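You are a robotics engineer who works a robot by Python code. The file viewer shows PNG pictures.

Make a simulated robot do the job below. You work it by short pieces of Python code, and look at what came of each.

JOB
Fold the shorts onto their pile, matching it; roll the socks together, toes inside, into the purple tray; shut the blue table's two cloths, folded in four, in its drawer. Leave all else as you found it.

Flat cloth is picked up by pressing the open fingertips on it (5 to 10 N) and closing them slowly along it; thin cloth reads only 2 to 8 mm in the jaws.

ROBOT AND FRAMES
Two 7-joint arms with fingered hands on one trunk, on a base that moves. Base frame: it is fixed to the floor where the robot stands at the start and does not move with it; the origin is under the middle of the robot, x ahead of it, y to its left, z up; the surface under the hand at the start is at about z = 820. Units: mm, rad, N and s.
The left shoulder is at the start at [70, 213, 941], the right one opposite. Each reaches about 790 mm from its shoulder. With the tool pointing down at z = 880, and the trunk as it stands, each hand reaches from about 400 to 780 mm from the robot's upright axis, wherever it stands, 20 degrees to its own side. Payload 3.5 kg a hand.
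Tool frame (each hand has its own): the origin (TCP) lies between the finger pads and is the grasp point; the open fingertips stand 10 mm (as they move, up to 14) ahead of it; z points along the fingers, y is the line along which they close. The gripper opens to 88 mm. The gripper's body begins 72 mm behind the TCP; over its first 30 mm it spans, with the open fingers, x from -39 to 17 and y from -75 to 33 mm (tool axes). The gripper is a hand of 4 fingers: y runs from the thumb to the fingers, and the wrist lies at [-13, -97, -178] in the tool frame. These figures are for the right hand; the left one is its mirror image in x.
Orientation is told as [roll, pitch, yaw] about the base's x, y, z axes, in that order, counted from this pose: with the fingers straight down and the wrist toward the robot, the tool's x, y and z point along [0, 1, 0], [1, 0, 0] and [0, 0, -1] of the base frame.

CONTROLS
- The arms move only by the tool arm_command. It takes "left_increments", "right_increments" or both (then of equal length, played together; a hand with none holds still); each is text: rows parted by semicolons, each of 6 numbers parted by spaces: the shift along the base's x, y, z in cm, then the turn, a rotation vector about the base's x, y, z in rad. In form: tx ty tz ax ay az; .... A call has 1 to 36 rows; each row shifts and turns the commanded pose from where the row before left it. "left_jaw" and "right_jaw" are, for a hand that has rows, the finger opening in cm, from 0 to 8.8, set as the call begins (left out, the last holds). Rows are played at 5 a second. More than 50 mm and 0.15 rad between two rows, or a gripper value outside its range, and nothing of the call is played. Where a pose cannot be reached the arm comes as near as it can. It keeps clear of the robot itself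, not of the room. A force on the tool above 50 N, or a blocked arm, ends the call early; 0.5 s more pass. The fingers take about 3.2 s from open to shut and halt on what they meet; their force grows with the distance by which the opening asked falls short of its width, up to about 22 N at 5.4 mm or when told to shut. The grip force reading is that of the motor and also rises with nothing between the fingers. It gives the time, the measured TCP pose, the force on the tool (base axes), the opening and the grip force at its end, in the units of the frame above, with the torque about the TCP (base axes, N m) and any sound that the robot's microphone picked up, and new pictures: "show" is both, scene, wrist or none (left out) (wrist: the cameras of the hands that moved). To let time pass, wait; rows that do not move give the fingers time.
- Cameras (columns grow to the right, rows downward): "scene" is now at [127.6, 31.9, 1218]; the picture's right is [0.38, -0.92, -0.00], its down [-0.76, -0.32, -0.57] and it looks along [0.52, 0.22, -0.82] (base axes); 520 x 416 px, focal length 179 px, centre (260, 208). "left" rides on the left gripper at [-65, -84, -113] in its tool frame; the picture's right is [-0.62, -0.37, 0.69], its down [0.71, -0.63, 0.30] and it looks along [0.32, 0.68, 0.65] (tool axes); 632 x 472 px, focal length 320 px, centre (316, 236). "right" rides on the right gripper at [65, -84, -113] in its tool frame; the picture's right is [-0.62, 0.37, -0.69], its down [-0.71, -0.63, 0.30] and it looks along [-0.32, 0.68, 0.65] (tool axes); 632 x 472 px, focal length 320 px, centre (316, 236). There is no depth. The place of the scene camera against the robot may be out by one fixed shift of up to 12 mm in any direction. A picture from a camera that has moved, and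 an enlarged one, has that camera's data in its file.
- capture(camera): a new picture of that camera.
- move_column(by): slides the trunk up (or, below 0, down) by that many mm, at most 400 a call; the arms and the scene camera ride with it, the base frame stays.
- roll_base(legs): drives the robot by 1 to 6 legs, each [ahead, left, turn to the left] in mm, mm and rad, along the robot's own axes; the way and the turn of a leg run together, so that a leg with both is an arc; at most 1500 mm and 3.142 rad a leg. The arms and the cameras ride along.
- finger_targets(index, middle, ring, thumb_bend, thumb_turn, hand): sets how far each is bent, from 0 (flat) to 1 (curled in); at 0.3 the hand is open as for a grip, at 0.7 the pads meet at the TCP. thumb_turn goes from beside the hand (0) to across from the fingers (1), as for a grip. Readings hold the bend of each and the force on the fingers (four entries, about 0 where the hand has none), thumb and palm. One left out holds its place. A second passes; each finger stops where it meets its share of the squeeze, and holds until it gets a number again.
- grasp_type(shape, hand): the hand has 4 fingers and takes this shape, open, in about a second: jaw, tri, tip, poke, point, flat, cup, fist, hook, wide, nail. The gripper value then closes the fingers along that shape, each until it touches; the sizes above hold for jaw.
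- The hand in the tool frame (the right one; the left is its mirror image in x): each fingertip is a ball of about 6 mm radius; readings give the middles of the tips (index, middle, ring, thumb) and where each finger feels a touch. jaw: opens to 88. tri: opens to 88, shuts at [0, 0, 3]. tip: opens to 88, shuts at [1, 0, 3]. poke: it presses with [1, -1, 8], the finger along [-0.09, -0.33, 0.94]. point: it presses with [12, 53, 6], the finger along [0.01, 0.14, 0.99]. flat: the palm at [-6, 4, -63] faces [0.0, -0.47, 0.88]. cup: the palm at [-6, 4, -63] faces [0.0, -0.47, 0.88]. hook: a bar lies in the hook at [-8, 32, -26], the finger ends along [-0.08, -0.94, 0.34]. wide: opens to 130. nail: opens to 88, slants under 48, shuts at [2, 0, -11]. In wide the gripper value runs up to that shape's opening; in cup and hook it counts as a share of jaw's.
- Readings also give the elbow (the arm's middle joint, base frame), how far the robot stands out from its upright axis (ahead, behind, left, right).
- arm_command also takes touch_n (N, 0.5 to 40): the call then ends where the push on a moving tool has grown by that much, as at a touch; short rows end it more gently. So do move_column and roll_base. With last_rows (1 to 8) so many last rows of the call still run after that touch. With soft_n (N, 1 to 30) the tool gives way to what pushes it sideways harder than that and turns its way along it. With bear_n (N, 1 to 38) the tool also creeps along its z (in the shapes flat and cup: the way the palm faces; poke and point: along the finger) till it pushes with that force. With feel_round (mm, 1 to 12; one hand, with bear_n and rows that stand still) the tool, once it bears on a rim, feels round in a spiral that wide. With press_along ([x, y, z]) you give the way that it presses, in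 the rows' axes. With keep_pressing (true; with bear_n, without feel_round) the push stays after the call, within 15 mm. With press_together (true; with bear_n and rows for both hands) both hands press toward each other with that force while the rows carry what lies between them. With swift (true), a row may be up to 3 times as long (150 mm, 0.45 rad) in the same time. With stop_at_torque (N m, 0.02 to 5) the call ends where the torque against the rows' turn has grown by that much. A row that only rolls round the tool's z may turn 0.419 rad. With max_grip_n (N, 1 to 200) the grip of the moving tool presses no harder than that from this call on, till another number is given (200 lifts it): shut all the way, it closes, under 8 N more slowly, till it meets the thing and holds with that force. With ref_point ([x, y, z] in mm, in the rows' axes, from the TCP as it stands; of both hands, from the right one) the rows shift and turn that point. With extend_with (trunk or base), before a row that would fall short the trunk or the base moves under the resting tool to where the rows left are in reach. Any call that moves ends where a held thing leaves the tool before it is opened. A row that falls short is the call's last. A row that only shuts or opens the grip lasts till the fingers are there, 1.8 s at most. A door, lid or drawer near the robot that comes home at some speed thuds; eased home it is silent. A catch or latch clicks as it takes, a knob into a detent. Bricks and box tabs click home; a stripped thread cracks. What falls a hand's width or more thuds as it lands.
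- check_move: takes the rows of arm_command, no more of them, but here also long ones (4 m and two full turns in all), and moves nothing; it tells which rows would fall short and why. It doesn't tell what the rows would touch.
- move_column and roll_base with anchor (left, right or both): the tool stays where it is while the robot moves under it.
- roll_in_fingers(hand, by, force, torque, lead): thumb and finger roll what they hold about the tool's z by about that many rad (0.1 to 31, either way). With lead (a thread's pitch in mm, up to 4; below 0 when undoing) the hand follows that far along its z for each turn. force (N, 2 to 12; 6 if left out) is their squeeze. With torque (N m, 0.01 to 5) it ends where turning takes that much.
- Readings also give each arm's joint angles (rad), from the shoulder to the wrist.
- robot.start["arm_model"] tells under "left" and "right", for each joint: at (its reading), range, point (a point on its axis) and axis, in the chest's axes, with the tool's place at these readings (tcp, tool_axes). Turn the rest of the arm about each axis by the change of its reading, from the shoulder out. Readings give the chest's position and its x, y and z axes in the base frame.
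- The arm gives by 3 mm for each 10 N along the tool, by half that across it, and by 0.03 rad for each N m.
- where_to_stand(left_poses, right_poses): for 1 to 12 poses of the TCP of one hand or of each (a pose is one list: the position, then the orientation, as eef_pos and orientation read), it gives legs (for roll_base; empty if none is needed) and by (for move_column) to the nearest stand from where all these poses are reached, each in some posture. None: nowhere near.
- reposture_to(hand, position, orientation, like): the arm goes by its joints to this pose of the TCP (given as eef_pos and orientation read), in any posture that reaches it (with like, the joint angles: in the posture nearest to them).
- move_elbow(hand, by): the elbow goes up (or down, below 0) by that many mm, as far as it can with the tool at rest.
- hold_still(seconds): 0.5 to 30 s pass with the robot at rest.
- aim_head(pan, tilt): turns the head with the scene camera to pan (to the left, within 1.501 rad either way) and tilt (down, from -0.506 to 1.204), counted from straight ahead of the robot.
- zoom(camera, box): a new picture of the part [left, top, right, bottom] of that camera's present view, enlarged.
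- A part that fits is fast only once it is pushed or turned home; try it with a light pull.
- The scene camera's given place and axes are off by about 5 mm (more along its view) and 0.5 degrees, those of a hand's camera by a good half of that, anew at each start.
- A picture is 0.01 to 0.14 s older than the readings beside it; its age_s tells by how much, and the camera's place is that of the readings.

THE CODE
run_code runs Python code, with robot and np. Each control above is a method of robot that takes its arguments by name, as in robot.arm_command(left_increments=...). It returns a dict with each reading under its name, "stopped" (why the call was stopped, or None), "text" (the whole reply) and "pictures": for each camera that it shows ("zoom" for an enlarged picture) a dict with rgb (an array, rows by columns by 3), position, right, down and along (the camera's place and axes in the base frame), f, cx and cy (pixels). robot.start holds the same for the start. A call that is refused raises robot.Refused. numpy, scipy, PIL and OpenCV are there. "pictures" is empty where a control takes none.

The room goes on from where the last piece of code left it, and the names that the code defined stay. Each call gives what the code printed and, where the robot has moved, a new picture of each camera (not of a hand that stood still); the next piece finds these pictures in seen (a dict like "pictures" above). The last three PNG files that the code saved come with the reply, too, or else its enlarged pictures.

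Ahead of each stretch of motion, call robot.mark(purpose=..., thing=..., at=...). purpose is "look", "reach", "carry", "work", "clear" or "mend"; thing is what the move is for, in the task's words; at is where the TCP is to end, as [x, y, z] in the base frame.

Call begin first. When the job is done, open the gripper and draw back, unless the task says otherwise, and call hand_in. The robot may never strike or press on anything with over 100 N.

Request:
begin()

```text
The code runs in /workdir/runs/start0.
time_s: 0.0
left_eef_pos: [357.3, 404.5, 921.2]
left_orientation: [0.0, 0.007, 0.004]
left_wrist_force: [0.0, 0.0, 0.0]
left_moment: [0.0, 0.0, 0.0]
left_width: 87.6
left_grip_force: 0.0
left_shape: jaw
left_bend: [0.3, 0.3, 0.3, 0.3, 0.97]
left_finger forces: [0.0, 0.1, 0.0, 0.0, 0.1, 0.0]
left_fingertips: [[-4.8, 49.4, 1.1], [9.0, 50.7, 2.4], [23.2, 49.3, 0.3], [0.0, -49.6, 0.9]]
left_joint angles: [2.904, -0.126, -1.223, 2.162, -0.974, -0.435, -0.475]
left_elbow: [148.9, 203.2, 1226.2]
right_eef_pos: [555.7, -70.4, 876.8]
right_orientation: [0.002, -0.002, 0.009]
right_wrist_force: [0.0, 0.0, 0.0]
right_moment: [0.0, 0.0, 0.0]
right_width: 87.6
right_grip_force: 0.0
right_shape: jaw
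right_bend: [0.3, 0.3, 0.3, 0.3, 0.97]
right_finger forces: [0.0, 0.1, 0.0, 0.1, 0.0, 0.1]
right_fingertips: [[4.7, 48.2, 1.8], [-9.0, 50.7, 2.8], [-23.9, 50.1, 0.1], [-0.6, -50.1, 1.1]]
right_joint angles: [2.484, 0.201, 0.869, 1.679, 0.895, -0.192, -0.126]
right_elbow: [263.9, -250.0, 1161.1]
trunk travel left (down, up): [-504.0, 336.0]
robot x, y, heading: [3.7, -1.3, 0.001]
stands out: [620.0, 260.0, 470.0, 320.0]
chest position: [2.3, 0.5, 940.4]
chest axes: [[1.0, 0.0, -0.0025], [0.0, 1.0, -0.0007], [0.0025, 0.0007, 1.0]]
head pan, tilt: [0.394, 0.963]
at 0 s; pictures: scene, right, left
```

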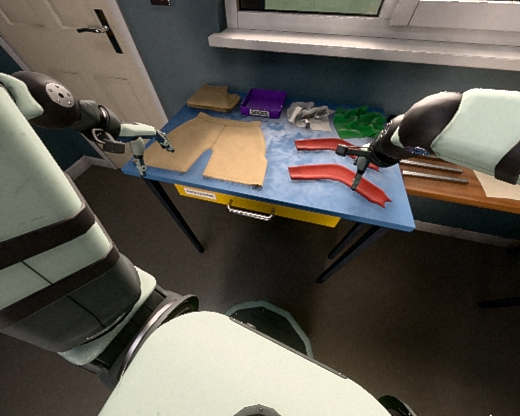

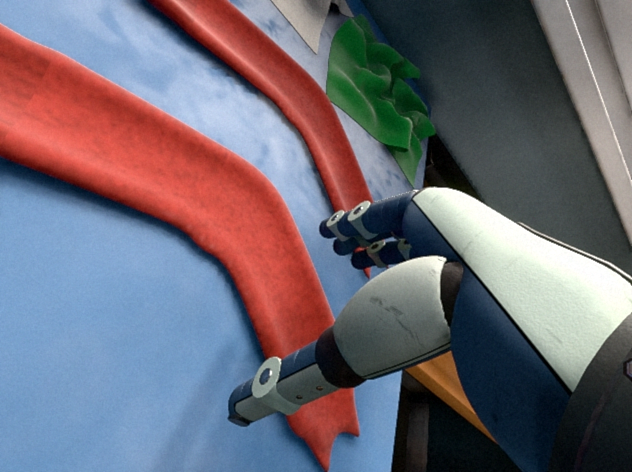

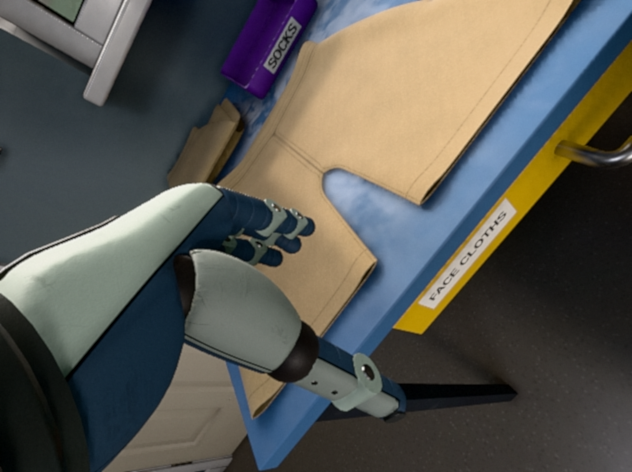

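```python
import json, pickle
from PIL import Image
print(robot.start.keys())
for k,v in robot.start['pictures'].items():
    print(k,{a:b for a,b in v.items() if a!='rgb'})
print(robot.start['arm_model'])
Z={}
def zoom(cam,box,name):
    r=robot.zoom(camera=cam,box=box)
    p=r['pictures']['zoom']
    Z[name]=p
    Image.fromarray(p['rgb']).save(name+'.png')
    print(name,p['rgb'].shape,{a:b for a,b in p.items() if a!='rgb'})
    return p
zoom('scene',[110,60,430,300],'z1')
zoom('scene',[170,70,300,170],'z2')
zoom('scene',[275,85,405,185],'z3')
```

```text
dict_keys(['stopped', 'text', 'time_s', 'left_eef_pos', 'left_orientation', 'left_wrist_force', 'left_moment', 'left_width', 'left_grip_force', 'left_shape', 'left_bend', 'left_finger forces', 'left_fingertips', 'left_joint angles', 'left_elbow', 'right_eef_pos', 'right_orientation', 'right_wrist_force', 'right_moment', 'right_width', 'right_grip_force', 'right_shape', 'right_bend', 'right_finger forces', 'right_fingertips', 'right_joint angles', 'right_elbow', 'trunk travel left (down, up)', 'robot x, y, heading', 'stands out', 'chest position', 'chest axes', 'head pan, tilt', 'pictures', 'arm_model'])
scene {'position': array([ 127.6,   31.9, 1218. ]), 'right': array([ 3.844e-01, -9.232e-01, -3.000e-04]), 'down': array([-0.7595, -0.3161, -0.5686]), 'along': array([ 0.5248,  0.2188, -0.8226]), 'f': 178.7, 'cx': 260.0, 'cy': 208.0, 'age_s': 0.035}
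right {'position': array([470.9,  -7.1, 990.6]), 'right': array([ 0.3723, -0.6174,  0.693 ]), 'down': array([-0.6231, -0.7197, -0.3064]), 'along': array([ 0.6879, -0.3177, -0.6525]), 'f': 320.5, 'cx': 316.0, 'cy': 236.0, 'age_s': 0.048}
left {'position': array([ 274.1,  339.7, 1034.2]), 'right': array([-0.3716, -0.6217, -0.6896]), 'down': array([-0.6341,  0.7125, -0.3006]), 'along': array([ 0.6782,  0.3256, -0.6588]), 'f': 320.5, 'cx': 316.0, 'cy': 236.0, 'age_s': 0.049}
{'left': {'at': [2.90405, -0.12636, -1.22313, 2.16246, -0.97372, -0.43424, -0.47508], 'range': [[-1.15192, 2.96706], [-0.40143, 2.56563], [-2.56563, 2.56563], [0.03491, 2.51327], [-1.46608, 1.46608], [-2.00713, 2.00713], [-3.00197, 3.00197]], 'point': [[67.6, 144.8, 0.4], [67.6, 212.3, 0.5], [88.1, 201.0, 85.9], [146.2, 201.8, 286.2], [195.0, 401.1, 197.4], [255.9, 415.2, 161.2], [288.9, 415.4, 117.2]], 'axis': [[0.0, -1.0, -0.0007], [-0.9725, -0.0002, 0.2328], [-0.231, 0.1267, -0.9647], [-0.9044, 0.3378, 0.2609], [0.3919, 0.415, 0.8211], [0.3686, -0.8885, 0.2732], [-0.5999, -0.0028, 0.8001]], 'slides': [False, False, False, False, False, False, False], 'tcp': [352.4, 403.1, -16.9], 'tool_axes': [[-0.0029, 1.0, 0.0013], [1.0, 0.003, -0.0024], [-0.0024, 0.0013, -1.0]]}, 'right': {'at': [2.48325, 0.20089, 0.86917, 1.67848, 0.8957, -0.19199, -0.12479], 'range': [[-1.15192, 2.96706], [-0.40143, 2.56563], [-2.56563, 2.56563], [0.03491, 2.51327], [-1.46608, 1.46608], [-2.00713, 2.00713], [-3.00197, 3.00197]], 'point': [[67.6, -146.0, 0.2], [67.6, -213.5, 0.2], [120.5, -231.2, 68.9], [261.5, -250.9, 221.4], [399.5, -84.6, 164.4], [453.5, -85.7, 116.3], [486.8, -85.2, 72.6]], 'axis': [[0.0, -1.0, -0.0007], [0.7925, 0.0004, -0.6099], [0.5976, -0.2, 0.7764], [-0.5268, 0.6321, 0.5683], [-0.6591, 0.1184, -0.7427], [-0.0897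, -0.9929, -0.0787], [0.6072, 0.0081, -0.7945]], 'slides': [False, False, False, False, False, False, False], 'tcp': [551.4, -71.6, -60.8], 'tool_axes': [[-0.0093, 1.0, 0.0031], [0.9999, 0.0093, 0.0068], [0.0068, 0.0032, -1.0]]}}
z1 (416, 520, 3) {'position': array([ 127.6,   31.9, 1218. ]), 'right': array([ 3.844e-01, -9.232e-01, -3.000e-04]), 'down': array([-0.7595, -0.3161, -0.5686]), 'along': array([ 0.5248,  0.2188, -0.8226]), 'f': 290.3, 'cx': 243.8, 'cy': 253.5, 'age_s': 0.035}
z2 (416, 520, 3) {'position': array([ 127.6,   31.9, 1218. ]), 'right': array([ 3.844e-01, -9.232e-01, -3.000e-04]), 'down': array([-0.7595, -0.3161, -0.5686]), 'along': array([ 0.5248,  0.2188, -0.8226]), 'f': 714.7, 'cx': 360.0, 'cy': 560.0, 'age_s': 0.035}
z3 (416, 520, 3) {'position': array([ 127.6,   31.9, 1218. ]), 'right': array([ 3.844e-01, -9.232e-01, -3.000e-04]), 'down': array([-0.7595, -0.3161, -0.5686]), 'along': array([ 0.5248,  0.2188, -0.8226]), 'f': 714.7, 'cx': -60.0, 'cy': 500.0, 'age_s': 0.035}
at 0 s; pictures: z1.png, z2.png, z3.png
```

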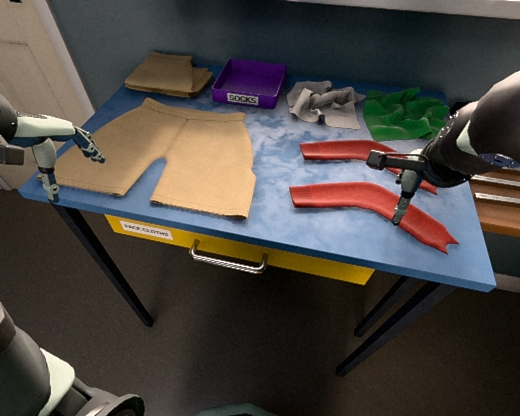

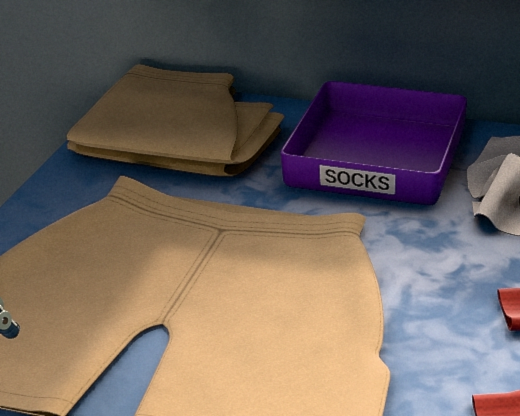

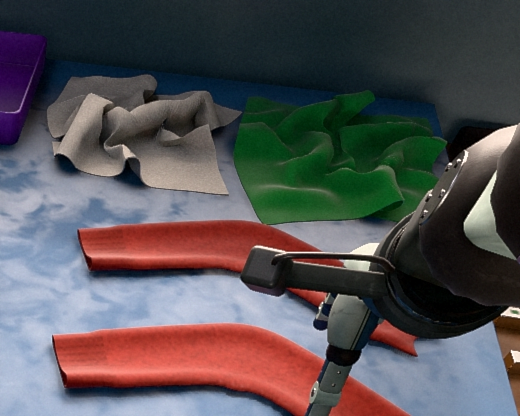

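```python
import cv2
def ray(p,u,v):
    d=np.array(p['along'])+np.array(p['right'])*(u-p['cx'])/p['f']+np.array(p['down'])*(v-p['cy'])/p['f']
    return np.array(p['position'],float),d
def bp(p,u,v,z=820):
    o,d=ray(p,u,v); return o+d*(z-o[2])/d[2]
def proj(p,X):
    X=np.asarray(X,float)-p['position']
    a=X@np.array(p['along'])
    return np.stack([p['cx']+p['f']*(X@np.array(p['right']))/a,p['cy']+p['f']*(X@np.array(p['down']))/a],-1)
def tri(obs):
    A=np.zeros((3,3));b=np.zeros(3)
    for p,u,v in obs:
        o,d=ray(p,u,v); d=d/np.linalg.norm(d); M=np.eye(3)-np.outer(d,d); A+=M;b+=M@o
    X=np.linalg.solve(A,b)
    return X,[ (proj(p,X)-[u,v]).round(1) for p,u,v in obs]
def ortho(ps,x0,x1,y0,y1,z=820,s=1.0,grid=50,name=None,gain=1.0):
    if isinstance(ps,dict): ps=[ps]
    H=int((x1-x0)*s);W=int((y1-y0)*s)
    xs=x1-(np.arange(H)+.5)/s; ys=y1-(np.arange(W)+.5)/s
    X=np.stack([np.repeat(xs[:,None],W,1),np.repeat(ys[None],H,0),np.full((H,W),z)],-1)
    out=np.zeros((H,W,3),np.uint8)
    for p in ps:
        uv=proj(p,X).astype(np.float32)
        h,w=p['rgb'].shape[:2]
        m=(uv[...,0]>=0)&(uv[...,0]<=w-1)&(uv[...,1]>=0)&(uv[...,1]<=h-1)&((X-p['position'])@np.array(p['along'])>0)
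        im=cv2.remap(np.ascontiguousarray(p['rgb']),uv[...,0]-.5,uv[...,1]-.5,cv2.INTER_CUBIC,borderMode=cv2.BORDER_REPLICATE)
        out[m]=im[m]
    if gain!=1: out=(255*(out/255.)**(1/gain)).astype(np.uint8)
    if grid:
        ov=out.copy()
        for x in range(int(np.ceil(x0/grid))*grid,int(x1)+1,grid):
            r=int((x1-x)*s); cv2.line(ov,(0,r),(W,r),(255,255,255),1)
        for y in range(int(np.ceil(y0/grid))*grid,int(y1)+1,grid):
            c=int((y1-y)*s); cv2.line(ov,(c,0),(c,H),(255,255,255),1)
        out=cv2.addWeighted(ov,.25,out,.75,0)
        for x in range(int(np.ceil(x0/grid))*grid,int(x1)+1,grid):
            r=int((x1-x)*s); cv2.putText(out,str(x),(2,r-2),0,.38,(255,255,0),1)
        for y in range(int(np.ceil(y0/grid))*grid,int(y1)+1,grid):
            c=int((y1-y)*s); cv2.putText(out,str(y),(c+2,H-4),0,.38,(255,255,0),1)
    if name: Image.fromarray(out).save(name+'.png')
    return out
S0=robot.start['pictures']
def zs(cam,box):
    return robot.zoom(camera=cam,box=box)['pictures']['zoom']
tiles=[zs('scene',b) for b in ([115,100,245,204],[220,130,350,234],[310,140,440,244])]
ortho([S0['scene'],Z['z1']]+tiles+[Z['z2'],Z['z3']],350,1100,-400,750,s=1.1,name='o1',gain=1.3)
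p=zoom('scene',[180,78,245,118],'z4')
ortho([S0['left']],350,1100,-100,750,s=1.1,name='o2',gain=1.2)
```

```text
z4 (416, 520, 3) {'position': array([ 127.6,   31.9, 1218. ]), 'right': array([ 3.844e-01, -9.232e-01, -3.000e-04]), 'down': array([-0.7595, -0.3161, -0.5686]), 'along': array([ 0.5248,  0.2188, -0.8226]), 'f': 1429.3, 'cx': 640.0, 'cy': 1088.0, 'age_s': 0.035}
at 0 s; pictures: o1.png, z4.png, o2.png
```

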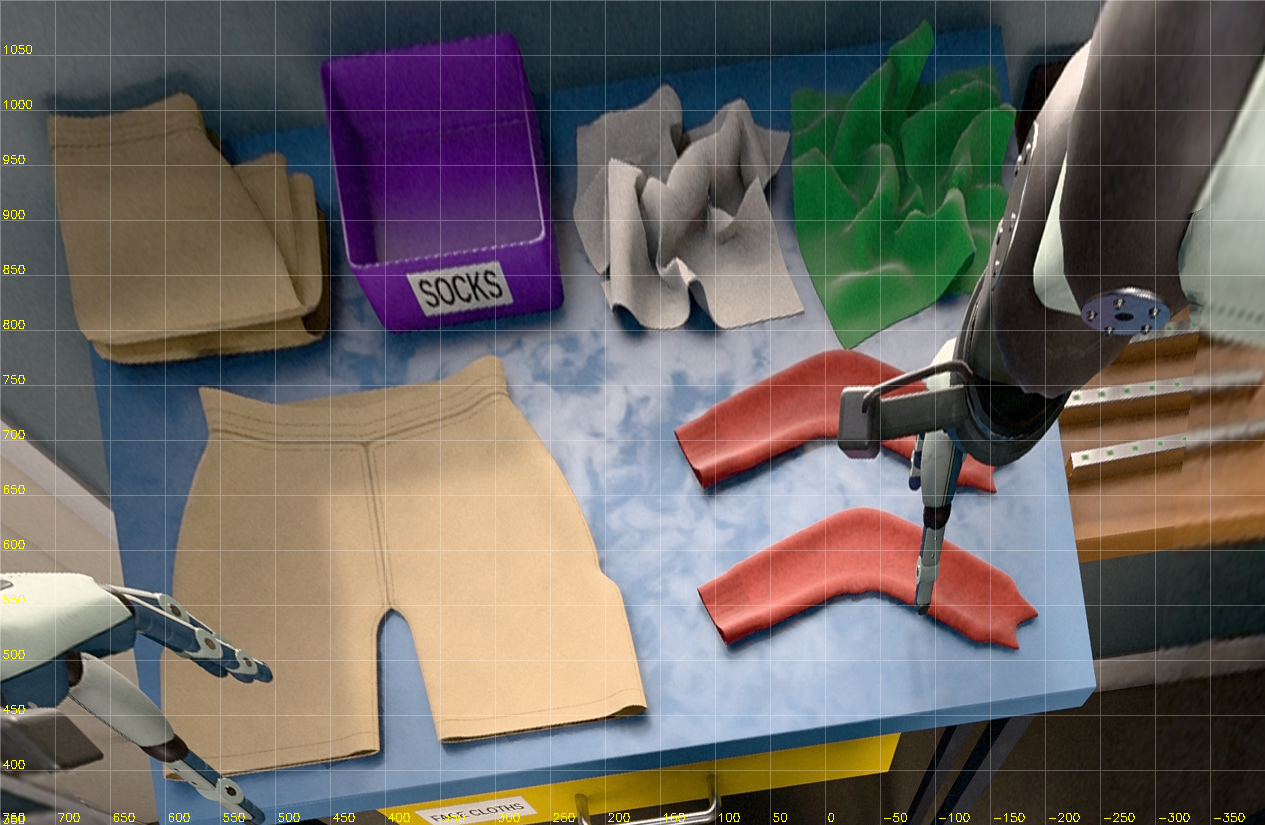

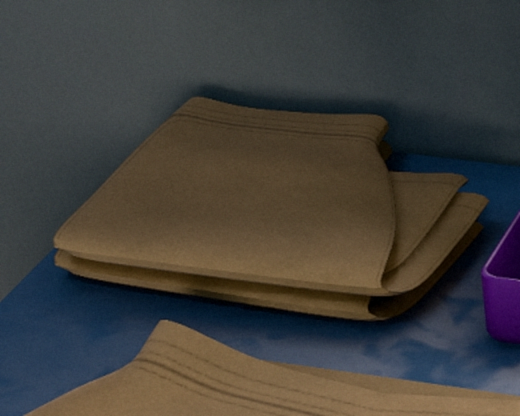

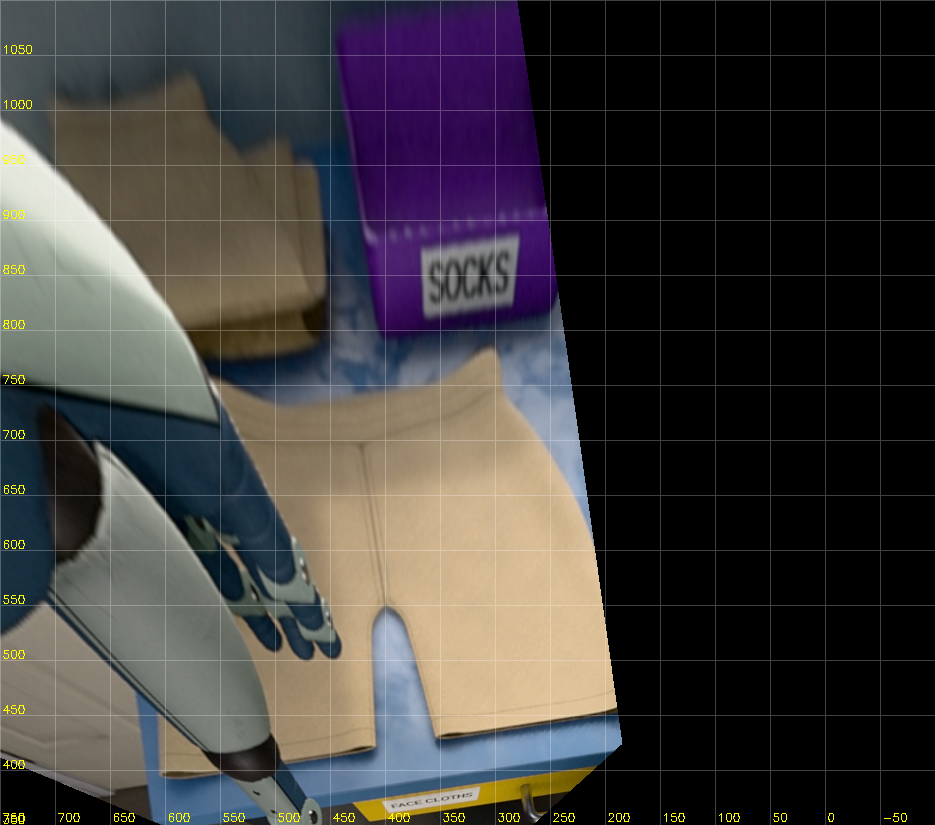

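```python
def zoomg(cam,box,name,g=1.6,up=2):
    p=zs(cam,box); Z[name]=p
    im=(255*(p['rgb']/255.)**(1/g)).astype(np.uint8)
    im=cv2.resize(im,None,fx=up,fy=up,interpolation=cv2.INTER_CUBIC)
    Image.fromarray(im).save(name+'.png'); return p
zoomg('left',[140,85,290,197],'l1',up=1.5)
zoomg('scene',[182,78,242,126],'z5',g=1.8)
zoomg('scene',[160,160,350,260],'z6',g=1.4)
```

```text
at 0 s; pictures: l1.png, z5.png, z6.png
```

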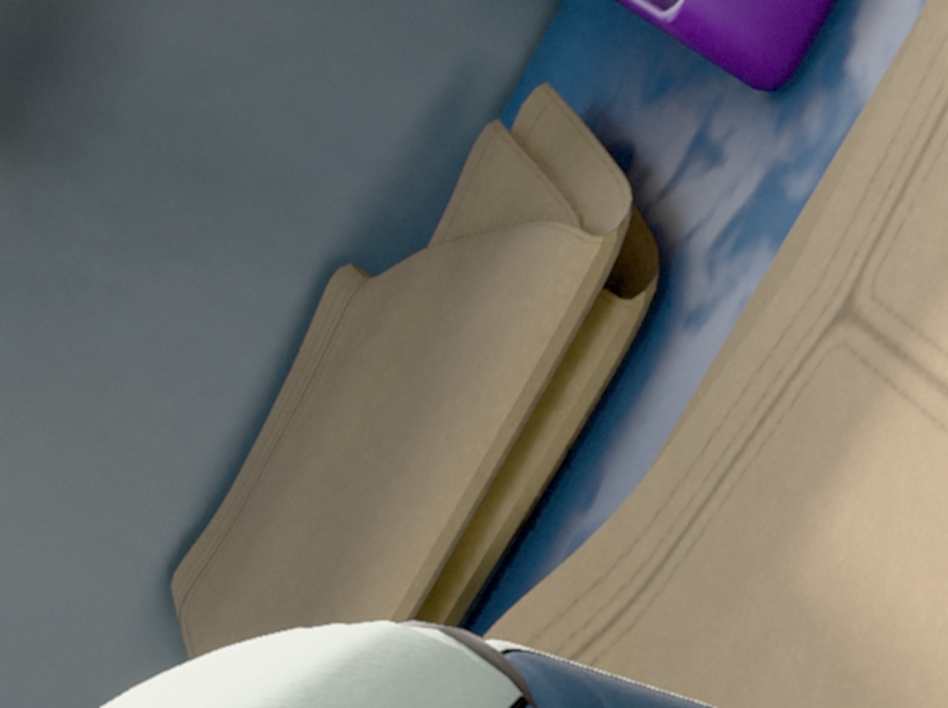

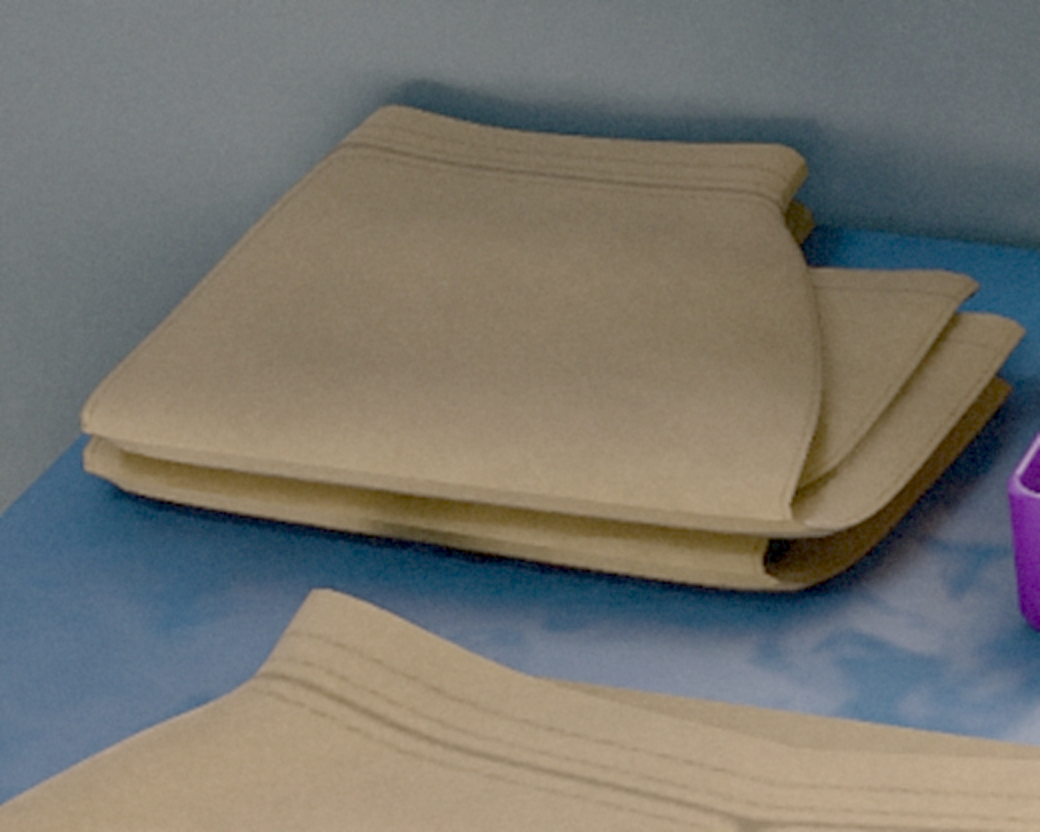

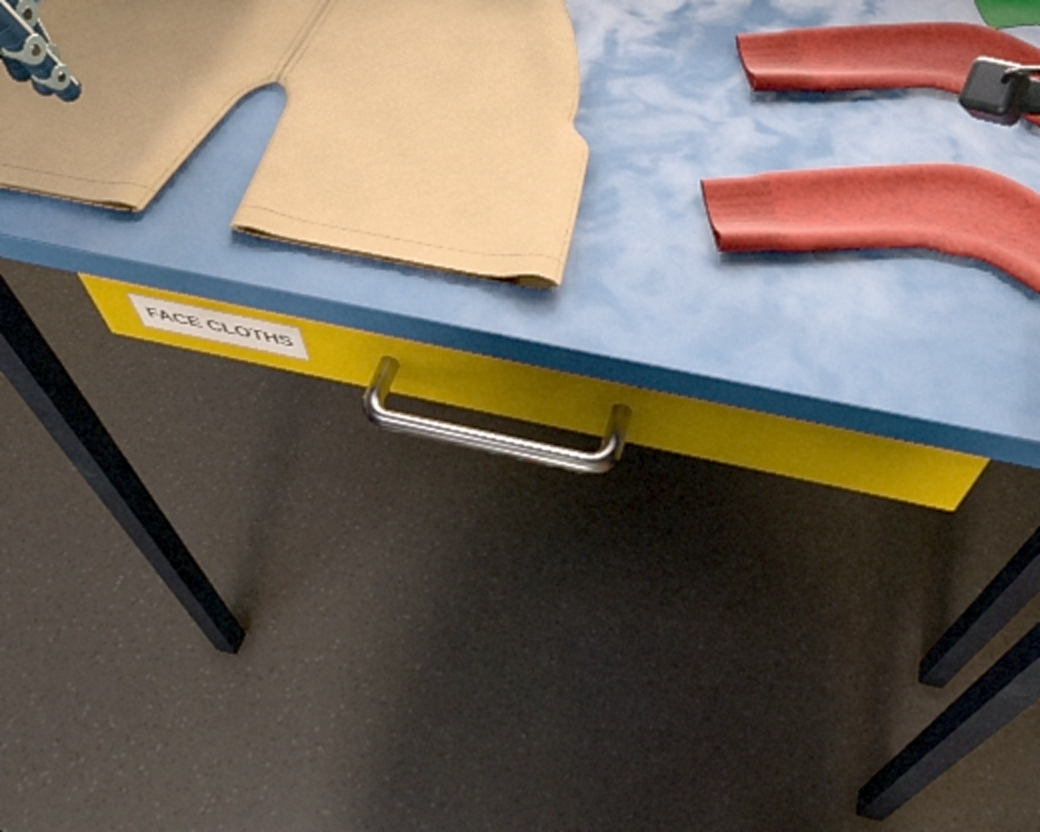

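```python
sc=S0['scene'];L=S0['left'];R=S0['right']
print('table FR',bp(Z['z1'],495,285),'FL',bp(Z['z1'],20,188),'BR',bp(Z['z3'],437,103),'FL left cam',bp(L,259,470))
print('back edge',bp(Z['z5'],830/2,228/2),bp(Z['z3'],55,62))
# pile points
for n,a,b in [('leg tip up',(978,283),(497,120)),('leg tip low',(1025,328),(547,84)),('fold R',(792,518),(600,238)),('waist L',(388,106),(172,585)),('waist R',(795,146),(340,267)),('low fold R',(770,578),(615,295))]:
    print(n,tri([(Z['z5'],a[0]/2,a[1]/2),(Z['l1'],b[0]/1.5,b[1]/1.5)]))
print('crotch',tri([(Z['z6'],278/2,83/2),(L,327,171)]))
print('hem inner R',tri([(Z['z6'],233/2,228/2),(L,421,206)]))
print('hem inner L',tri([(Z['z6'],138/2,208/2),(L,377,262)]))
zoomg('scene',[190,0,320,104],'z7',g=1.5)
zoomg('left',[0,0,240,180],'l2',g=1.5,up=1.5)
zoomg('left',[420,40,632,198],'l3',g=1.5,up=1.5)
```

```text
table FR [ 476.31158241 -244.52456294  820.        ] FL [356.86683264 606.37950755 820.        ] BR [1080.66655014 -162.48514931  820.        ] FL left cam [353.84825843 610.80519732 820.        ]
back edge [972.46025121 545.08896714 820.        ] [1010.67114643  253.4602284   820.        ]
leg tip up (array([937.18187967, 479.12078349, 829.5450108 ]), [array([0.3, 0.9]), array([-1.4, -0.3])])
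leg tip low (array([924.21279754, 458.85827697, 826.77577576]), [array([0.3, 1. ]), array([-1.4, -0.3])])
fold R (array([799.06711313, 461.10116088, 834.44420288]), [array([-0.5, -1.4]), array([1.3, 0.3])])
waist L (array([973.68370139, 690.39696134, 828.89933489]), [array([0.2, 0.3]), array([-0.8,  0. ])])
waist R (array([984.80997156, 560.3676905 , 833.19011266]), [array([0.7, 1.6]), array([-2.1, -0.2])])
low fold R (array([799.79005252, 471.24734092, 820.22952706]), [array([-2.5, -6.7]), array([7.6, 1.5])])
crotch (array([548.43815281, 394.86011444, 818.92795534]), [array([-0. , -0.4]), array([0.3, 0.2])])
hem inner R (array([431.22721354, 353.89365705, 813.99787851]), [array([ 0.2, -0.8]), array([0.9, 0.8])])
hem inner L (array([420.36738976, 409.82215118, 818.44998477]), [array([ 0.2, -0.7]), array([0.7, 0.8])])
at 0 s; pictures: z7.png, l2.png, l3.png
```

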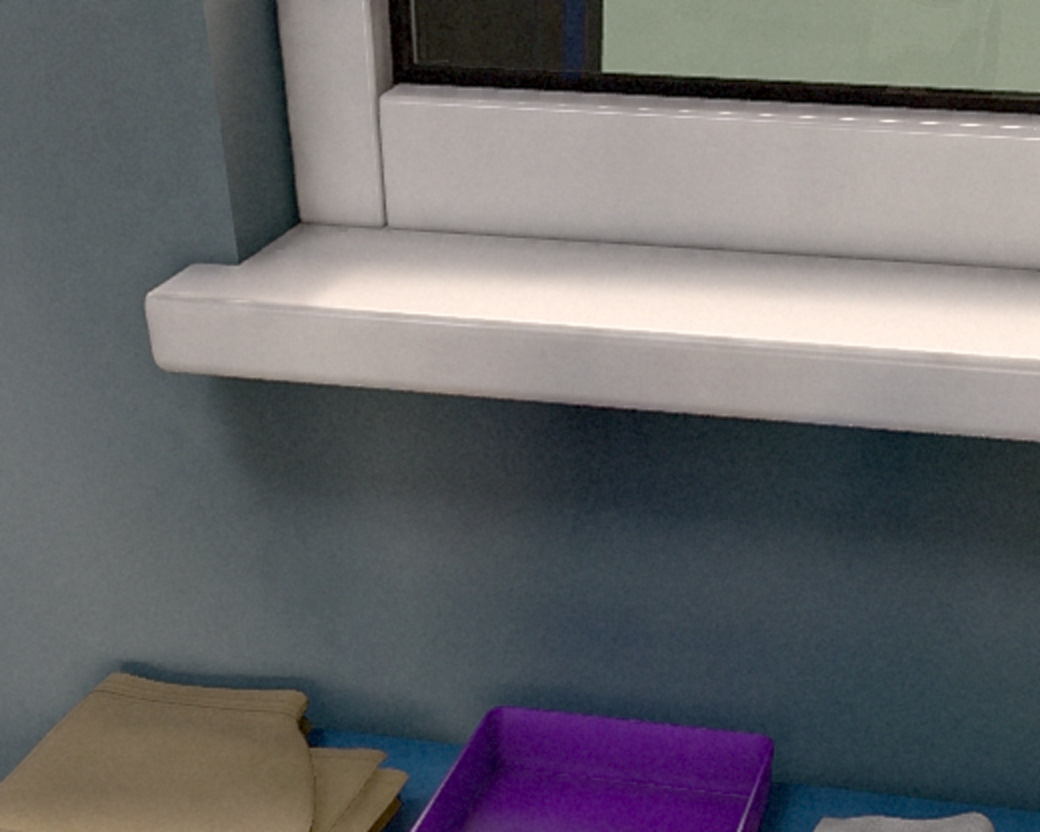

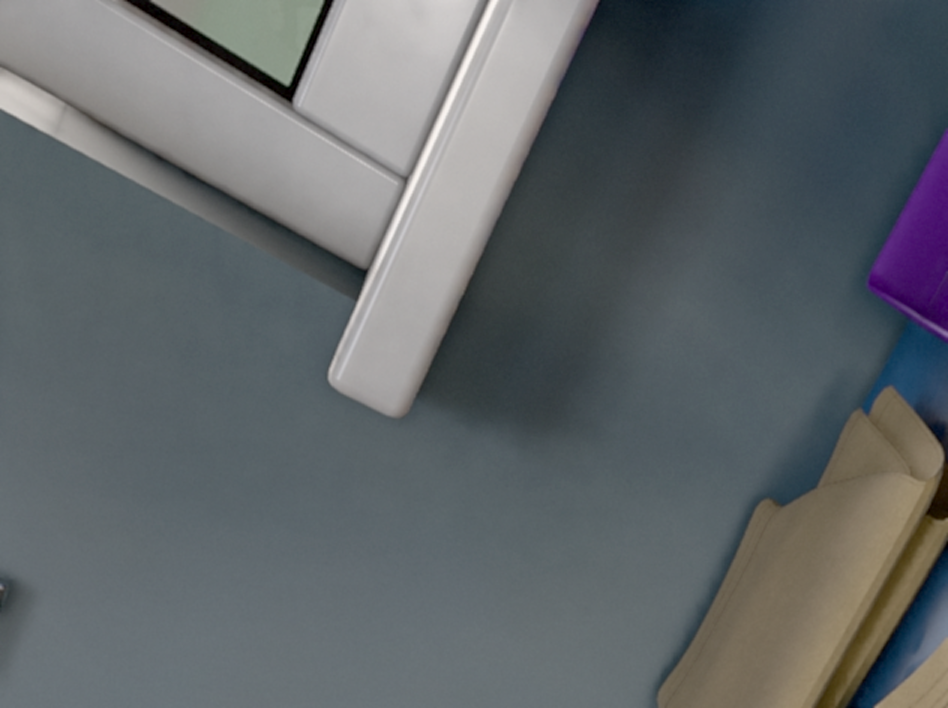

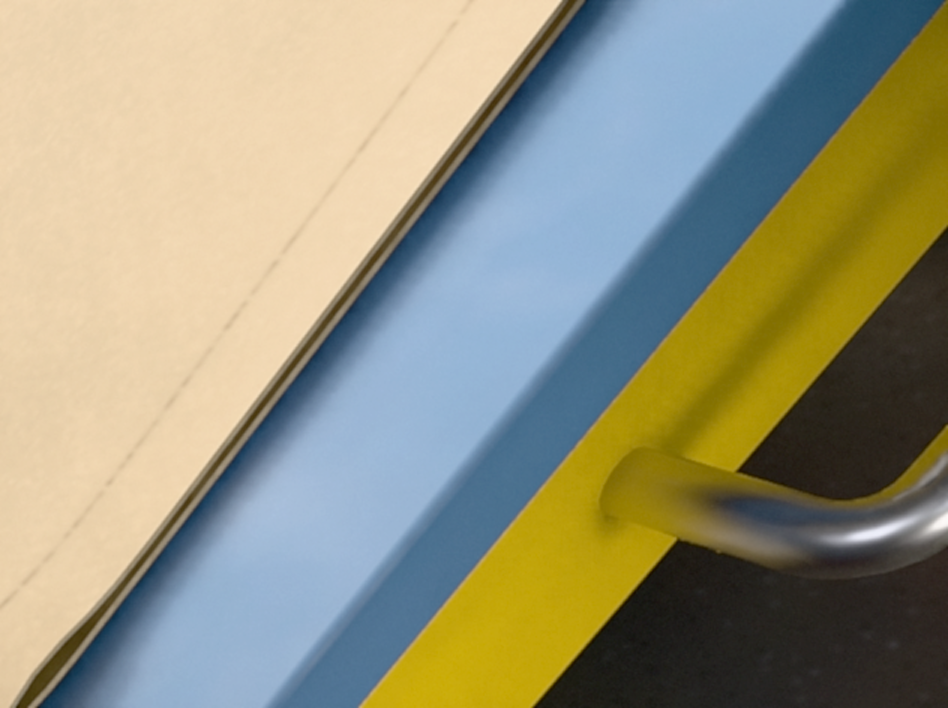

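```python
TH=0.139
A_=np.array([np.cos(TH),np.sin(TH),0]);B_=np.array([-np.sin(TH),np.cos(TH),0]);Z_=np.array([0,0,1.])
RT=np.stack([A_,B_,Z_],1)   # table->base
def T2B(p): return RT@np.asarray(p,float)
def B2T(p): return RT.T@np.asarray(p,float)
def tT(obs):
    X,e=tri(obs); return B2T(X).round(1),e
print('sill top corner',tT([(Z['z7'],147/2,297/2),(Z['l2'],331/1.5,380/1.5)]))
print('sill bot corner',tT([(Z['z7'],160/2,368/2),(Z['l2'],403/1.5,417/1.5)]))
print('wall/sill',tT([(Z['z7'],238/2,262/2),(Z['l2'],358/1.5,298/1.5)]))
print('handle L root',tT([(Z['z6'],390/2,362/2),(Z['l3'],622/1.5,483/1.5)]))
for n,p in [('FR',[476.3,-244.5,820]),('FL',[355,608,820]),('BR',[1080.7,-162.5,820]),('back',[972.5,545,820]),('back',[1010.7,253.5,820])]: print(n,B2T(p).round())
def camT(p):
    q=dict(p)
    for k in('position','right','down','along'): q[k]=B2T(p[k])
    return q
def orthoT(ps,*a,**k):
    if isinstance(ps,dict): ps=[ps]
    return ortho([camT(p) for p in ps],*a,**k)
def bpT(p,u,v,z=820): return B2T(bp(p,u,v,z))
orthoT([S0['scene'],Z['z1']]+tiles+[Z['z2'],Z['z3']],400,1100,-350,650,z=820,s=1.2,name='o1',gain=1.3)
orthoT([Z['z2'],Z['z5']],800,1100,250,600,z=835,s=2.5,name='o2',gain=1.6)
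print(robot.start['text'])
```

```text
sill top corner (array([1015. ,  458. , 1018.6]), [array([0.3, 0.5]), array([-1. ,  0.1])])
sill bot corner (array([1017.8,  459. ,  990.8]), [array([0.4, 0.6]), array([-1.2,  0.1])])
wall/sill (array([1072.7,  431.4, 1021.1]), [array([0.9, 1.4]), array([-2.5,  0. ])])
handle L root (array([448.4, 193.1, 755.2]), [array([ 0.5, -1.1]), array([4.3, 3.9])])
FR [ 438. -308.  820.]
FL [436. 553. 820.]
BR [1048. -311.  820.]
back [1039.  405.  820.]
back [1036.  111.  820.]
time_s: 0.0
left_eef_pos: [357.3, 404.5, 921.2]
left_orientation: [0.0, 0.007, 0.004]
left_wrist_force: [0.0, 0.0, 0.0]
left_moment: [0.0, 0.0, 0.0]
left_width: 87.6
left_grip_force: 0.0
left_shape: jaw
left_bend: [0.3, 0.3, 0.3, 0.3, 0.97]
left_finger forces: [0.0, 0.1, 0.0, 0.0, 0.1, 0.0]
left_fingertips: [[-4.8, 49.4, 1.1], [9.0, 50.7, 2.4], [23.2, 49.3, 0.3], [0.0, -49.6, 0.9]]
left_joint angles: [2.904, -0.126, -1.223, 2.162, -0.974, -0.435, -0.475]
left_elbow: [148.9, 203.2, 1226.2]
right_eef_pos: [555.7, -70.4, 876.8]
right_orientation: [0.002, -0.002, 0.009]
right_wrist_force: [0.0, 0.0, 0.0]
right_moment: [0.0, 0.0, 0.0]
right_width: 87.6
right_grip_force: 0.0
right_shape: jaw
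right_bend: [0.3, 0.3, 0.3, 0.3, 0.97]
right_finger forces: [0.0, 0.1, 0.0, 0.1, 0.0, 0.1]
right_fingertips: [[4.7, 48.2, 1.8], [-9.0, 50.7, 2.8], [-23.9, 50.1, 0.1], [-0.6, -50.1, 1.1]]
right_joint angles: [2.484, 0.201, 0.869, 1.679, 0.895, -0.192, -0.126]
right_elbow: [263.9, -250.0, 1161.1]
trunk travel left (down, up): [-504.0, 336.0]
robot x, y, heading: [3.7, -1.3, 0.001]
stands out: [620.0, 260.0, 470.0, 320.0]
chest position: [2.3, 0.5, 940.4]
chest axes: [[1.0, 0.0, -0.0025], [0.0, 1.0, -0.0007], [0.0025, 0.0007, 1.0]]
head pan, tilt: [0.394, 0.963]
at 0 s; pictures: o1.png, o2.png
```

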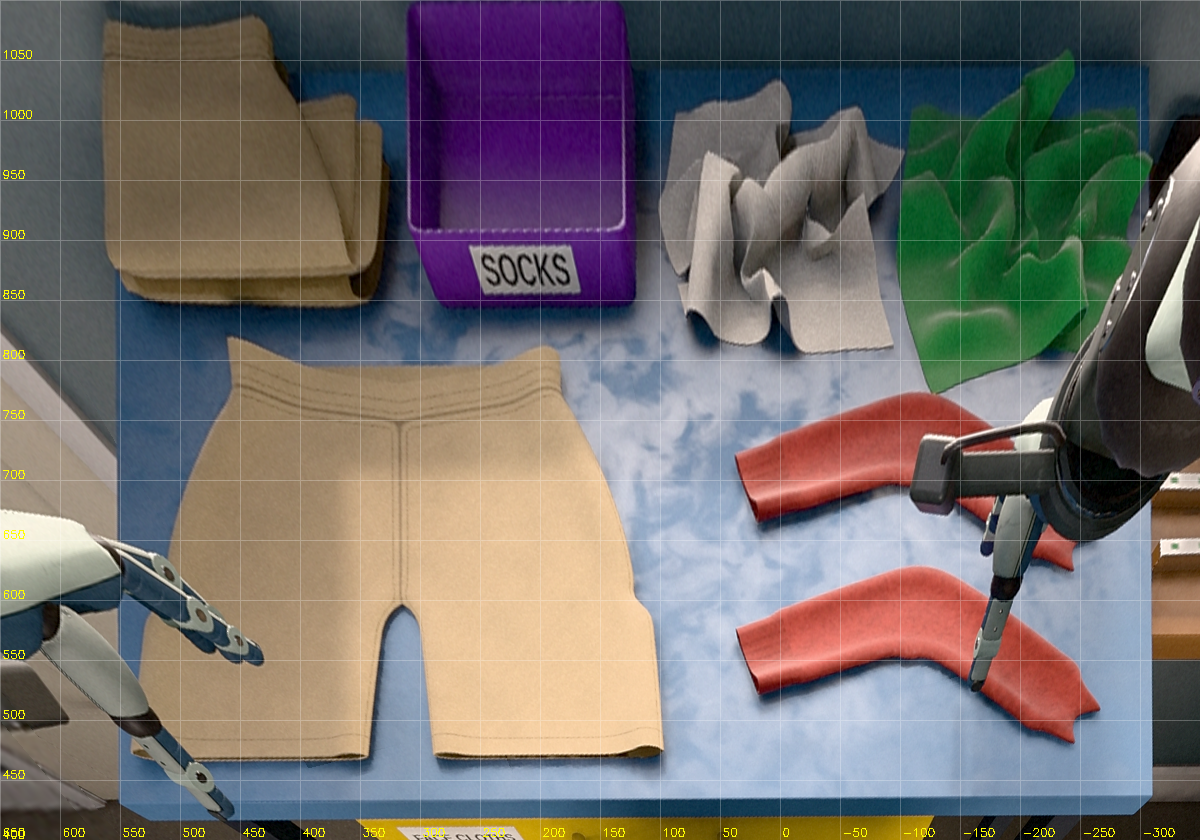

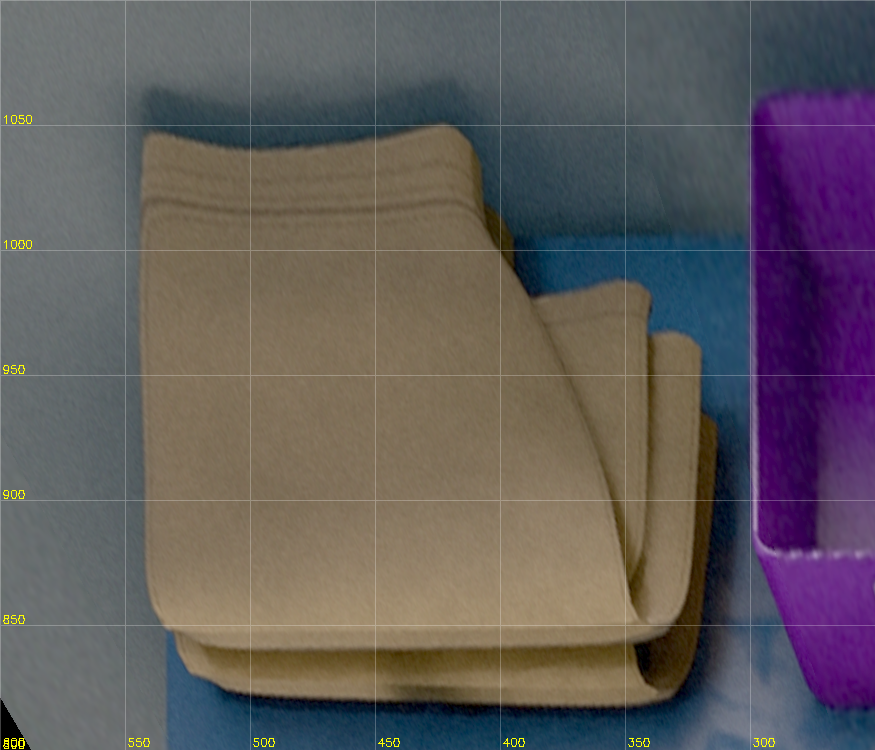

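```python
from scipy.spatial.transform import Rotation as Rot, Slerp
from scipy.optimize import least_squares
R0=np.array([[0,1,0],[1,0,0],[0,0,-1.]]).T  # columns tool axes
def rpy2R(o): return Rot.from_euler('xyz',o).as_matrix()@R0
def R2rpy(Rm): return Rot.from_matrix(Rm@R0.T).as_euler('xyz')
# check orientation convention with right camera
Rr=rpy2R(robot.start['right_orientation']); print(np.array(robot.start['right_eef_pos'])+Rr@[65,-84,-113],S0['right']['position'])
AM=robot.start['arm_model']
def fk(h,q):
    m=AM[h]; Rm=np.eye(3); t=np.zeros(3); pts=[]
    for i in range(7):
        p=np.array(m['point'][i]); ax=np.array(m['axis'][i]); ax=ax/np.linalg.norm(ax)
        pts.append(Rm@p+t)
        Ri=Rot.from_rotvec(ax*(q[i]-m['at'][i])).as_matrix()
        t=t+Rm@(p-Ri@p); Rm=Rm@Ri
    return Rm@np.array(m['tcp'])+t, Rm@np.array(m['tool_axes']).T, np.array(pts)
def Rz(a): return Rot.from_euler('z',a).as_matrix()
def ori(yaw=0,pitch=0,roll=0):
    """table-frame tool orientation; deg. pitch>0: fingers tilt toward tool +y (forward); roll about tool y heading"""
    return Rz(np.radians(yaw))@Rot.from_euler('y',-np.radians(pitch)).as_matrix()@Rot.from_euler('x',np.radians(roll)).as_matrix()@R0
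def ik(h,pT,RTool,stand,q0=None):
    # stand=(a,b,heading rel. table,chest z)
    Rc=Rz(stand[2]); pc=np.array([stand[0],stand[1],stand[3]])
    p=Rc.T@(np.asarray(pT,float)-pc); Rd=Rc.T@RTool
    m=AM[h]; lo,hi=np.array(m['range']).T
    q0=np.clip(np.array(m['at'] if q0 is None else q0),lo+1e-3,hi-1e-3)
    def f(q):
        x,Rm,_=fk(h,q)
        return np.r_[(x-p),Rot.from_matrix(Rm@Rd.T).as_rotvec()*200,(q-q0)*1.0,(q-(lo+hi)/2)/(hi-lo)*4]
    s=least_squares(f,q0,bounds=(lo,hi))
    e=f(s.x); pts=fk(h,s.x)[2]
    return s.x,np.linalg.norm(e[:3]),np.linalg.norm(e[3:6])/200,np.min(np.minimum(s.x-lo,hi-s.x)),(Rc@pts.T).T+pc
def test(h,poses,stand):
    q=None
    for p,o in poses:
        q,ep,er,mg,pts=ik(h,p,ori(*o),stand,q)
        print(h,p,o,'err %.1f %.3f margin %.2f'%(ep,er,mg),q.round(2),'elb',pts[3].round())
for stand in [(150,330,0,940),(150,330,0,1040)]:
    print(stand)
    test('left',[((790,445,828),(-70,0)),((790,318,950),(-70,0)),((790,195,840),(-70,0)),((635,295,830),(-20,0)),((635,295,1030),(-20,20)),((975,520,1020),(-20,45)),((850,520,860),(-20,45))],stand)
    test('right',[((495,520,828),(70,0)),((495,318,1020),(70,0)),((495,115,840),(70,0)),((635,150,830),(20,0)),((635,150,1030),(20,20)),((975,375,1020),(20,45)),((850,375,860),(20,45))],stand)
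for z in (1000,1040,1080): print(z,bp(sc,300,352,z),bp(sc,230,316,z))
for z in (100,200,300): print(z,bp(sc,300,330,z),bp(sc,255,302,z),bp(sc,312,355,z))
```

```text
[470.89436278  -6.38677776 989.76154777] [470.9  -7.1 990.6]
(150, 330, 0, 940)
left (790, 445, 828) (-70, 0) err 0.0 0.000 margin 0.58 [ 2.05  0.18  0.28  0.83 -0.53 -0.99 -0.8 ] elb [ 488.  588. 1052.]
left (790, 318, 950) (-70, 0) err 2.1 0.011 margin 0.18 [ 1.98 -0.16  0.62  0.21 -0.01 -1.39 -0.91] elb [ 492.  480. 1035.]
left (790, 195, 840) (-70, 0) err 9.6 0.047 margin 0.03 [ 1.8  -0.37  0.56  0.2  -0.   -1.1  -0.84] elb [485. 420. 977.]
left (635, 295, 830) (-20, 0) err 0.0 0.000 margin 0.42 [ 2.52  0.02  0.86  1.86  0.61 -0.1  -0.05] elb [ 404.  525. 1170.]
left (635, 295, 1030) (-20, 20) err 0.0 0.000 margin 0.11 [ 2.86  0.17  0.99  1.81  0.7  -0.17 -0.11] elb [ 315.  568. 1219.]
left (975, 520, 1020) (-20, 45) err 4.0 0.013 margin 0.17 [ 1.86  0.17  0.86  0.21 -0.01 -0.46 -0.87] elb [ 505.  571. 1008.]
left (850, 520, 860) (-20, 45) err 0.0 0.000 margin 0.95 [ 2.01  0.77  0.8   1.56 -0.19  0.32 -1.19] elb [ 431.  733. 1018.]
right (495, 520, 828) (70, 0) err 0.0 0.000 margin 0.29 [ 2.38 -0.11  1.21  1.81  0.47 -0.17 -0.6 ] elb [ 425.  175. 1144.]
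right (495, 318, 1020) (70, 0) err 0.0 0.000 margin 0.12 [ 2.85  0.54  1.09  1.94  0.49 -0.81 -0.78] elb [ 308.  -13. 1191.]
right (495, 115, 840) (70, 0) err 0.0 0.000 margin 0.20 [ 2.76  1.3   0.81  2.32  0.97 -0.58 -1.54] elb [ 273. -162. 1026.]
right (635, 150, 830) (20, 0) err 0.0 0.000 margin 0.42 [ 2.54  0.76  0.78  2.1   0.78 -0.04 -0.63] elb [ 363.  -73. 1116.]
right (635, 150, 1030) (20, 20) err 0.0 0.000 margin 0.01 [ 2.96  0.81  0.83  2.    0.8  -0.21 -0.63] elb [ 277.  -84. 1151.]
right (975, 375, 1020) (20, 45) err 24.8 0.055 margin 0.12 [ 1.89 -0.28  0.21  0.2   0.   -0.2  -0.12] elb [ 494.  204. 1001.]
right (850, 375, 860) (20, 45) err 0.0 0.000 margin 0.41 [ 2.1   0.01  0.66  1.39  0.11  0.63 -0.49] elb [ 483.  130. 1071.]
(150, 330, 0, 1040)
left (790, 445, 828) (-70, 0) err 0.0 0.000 margin 0.56 [ 1.89  0.16  0.19  0.84 -0.58 -0.8  -0.85] elb [ 504.  582. 1107.]
left (790, 318, 950) (-70, 0) err 0.0 0.000 margin 0.36 [ 2.02 -0.04  0.49  0.68 -0.24 -1.01 -0.81] elb [ 494.  515. 1145.]
left (790, 195, 840) (-70, 0) err 7.6 0.036 margin 0.02 [ 1.62 -0.38  0.52  0.2  -0.   -0.96 -0.93] elb [ 487.  419. 1029.]
left (635, 295, 830) (-20, 0) err 0.0 0.000 margin 0.38 [ 2.26 -0.02  0.84  1.88  0.64  0.18 -0.07] elb [ 457.  515. 1213.]
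left (635, 295, 1030) (-20, 20) err 0.0 0.000 margin 0.30 [ 2.66  0.17  1.03  2.02  0.76  0.16 -0.02] elb [ 366.  569. 1296.]
left (975, 520, 1020) (-20, 45) err 0.1 0.000 margin 0.49 [ 1.81  0.29  0.74  0.52 -0.19 -0.2  -0.81] elb [ 503.  609. 1088.]
left (850, 520, 860) (-20, 45) err 0.0 0.000 margin 1.01 [ 1.77  0.7   0.72  1.46 -0.45  0.37 -1.27] elb [ 455.  719. 1067.]
right (495, 520, 828) (70, 0) err 0.0 0.000 margin 0.22 [ 2.13 -0.18  1.12  1.83  0.46  0.08 -0.7 ] elb [ 466.  195. 1182.]
right (495, 318, 1020) (70, 0) err 0.0 0.000 margin 0.31 [ 2.65  0.6   1.12  2.19  0.53 -0.49 -0.81] elb [ 350.  -29. 1262.]
right (495, 115, 840) (70, 0) err 0.0 0.000 margin 0.15 [ 2.39  1.38  0.82  2.36  0.87 -0.29 -1.72] elb [ 284. -169. 1083.]
right (635, 150, 830) (20, 0) err 0.0 0.000 margin 0.39 [ 2.23  0.82  0.8   2.13  0.7   0.25 -0.73] elb [ 402.  -84. 1157.]
right (635, 150, 1030) (20, 20) err 0.0 0.000 margin 0.24 [ 2.73  0.97  0.88  2.23  0.81  0.1  -0.65] elb [ 308. -114. 1203.]
right (975, 375, 1020) (20, 45) err 14.2 0.024 margin 0.12 [ 1.72 -0.28  0.3   0.2   0.01 -0.08 -0.25] elb [ 500.  205. 1057.]
right (850, 375, 860) (20, 45) err 0.0 0.000 margin 0.40 [ 1.86 -0.01  0.61  1.3  -0.06  0.75 -0.64] elb [ 507.  135. 1101.]
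1000 [ 127.39976182   -9.38468513 1000.        ] [ 127.83406934   66.06136111 1000.        ]
1040 [ 127.43650277   -1.80951355 1040.        ] [ 127.79112083   59.79322146 1040.        ]
1080 [ 127.47324372    5.76565804 1080.        ] [ 127.74817233   53.5250818  1080.        ]
100 [ 212.84646004 -156.13496333  100.        ] [241.75489695 109.99810307 100.        ] [ 137.89798504 -236.56505592  100.        ]
200 [ 205.22155306 -139.31609363  200.        ] [231.54426216 103.01258401 200.        ] [ 136.97687726 -212.55208133  200.        ]
300 [ 197.59664608 -122.49722392  300.        ] [221.33362737  96.02706495 300.        ] [ 136.05576947 -188.53910674  300.        ]
at 0 s; pictures: none, as the robot has not moved
```

```python
print(bpT(sc,88,160,0),bpT(sc,125,170,0),bpT(sc,204,251,0),bpT(sc,319,282,0),bpT(sc,326,259,0),bpT(sc,480,305,0))
print(bpT(L,517,392,0),bpT(L,245,435,0),bpT(L,210,470,0))
orthoT([sc],-400,1400,-1300,2000,z=0,s=0.35,grid=200,name='o1',gain=1.8)
zoomg('scene',[0,0,260,208],'z8',g=1.5)
```

```text
[1077.70075271 2071.39655651    0.        ] [1048.20147741 1609.8394142     0.        ] [485.40846996 518.18530096   0.        ] [ 480.59452158 -287.12535023    0.        ] [ 645.50751802 -323.2797265     0.        ] [  592.74943439 -1234.64406048     0.        ]
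[464.20793651 516.44088415   0.        ] [1048.25891185 1561.80516571    0.        ] [1082.88930332 1880.1790657     0.        ]
at 0 s; pictures: o1.png, z8.png
```

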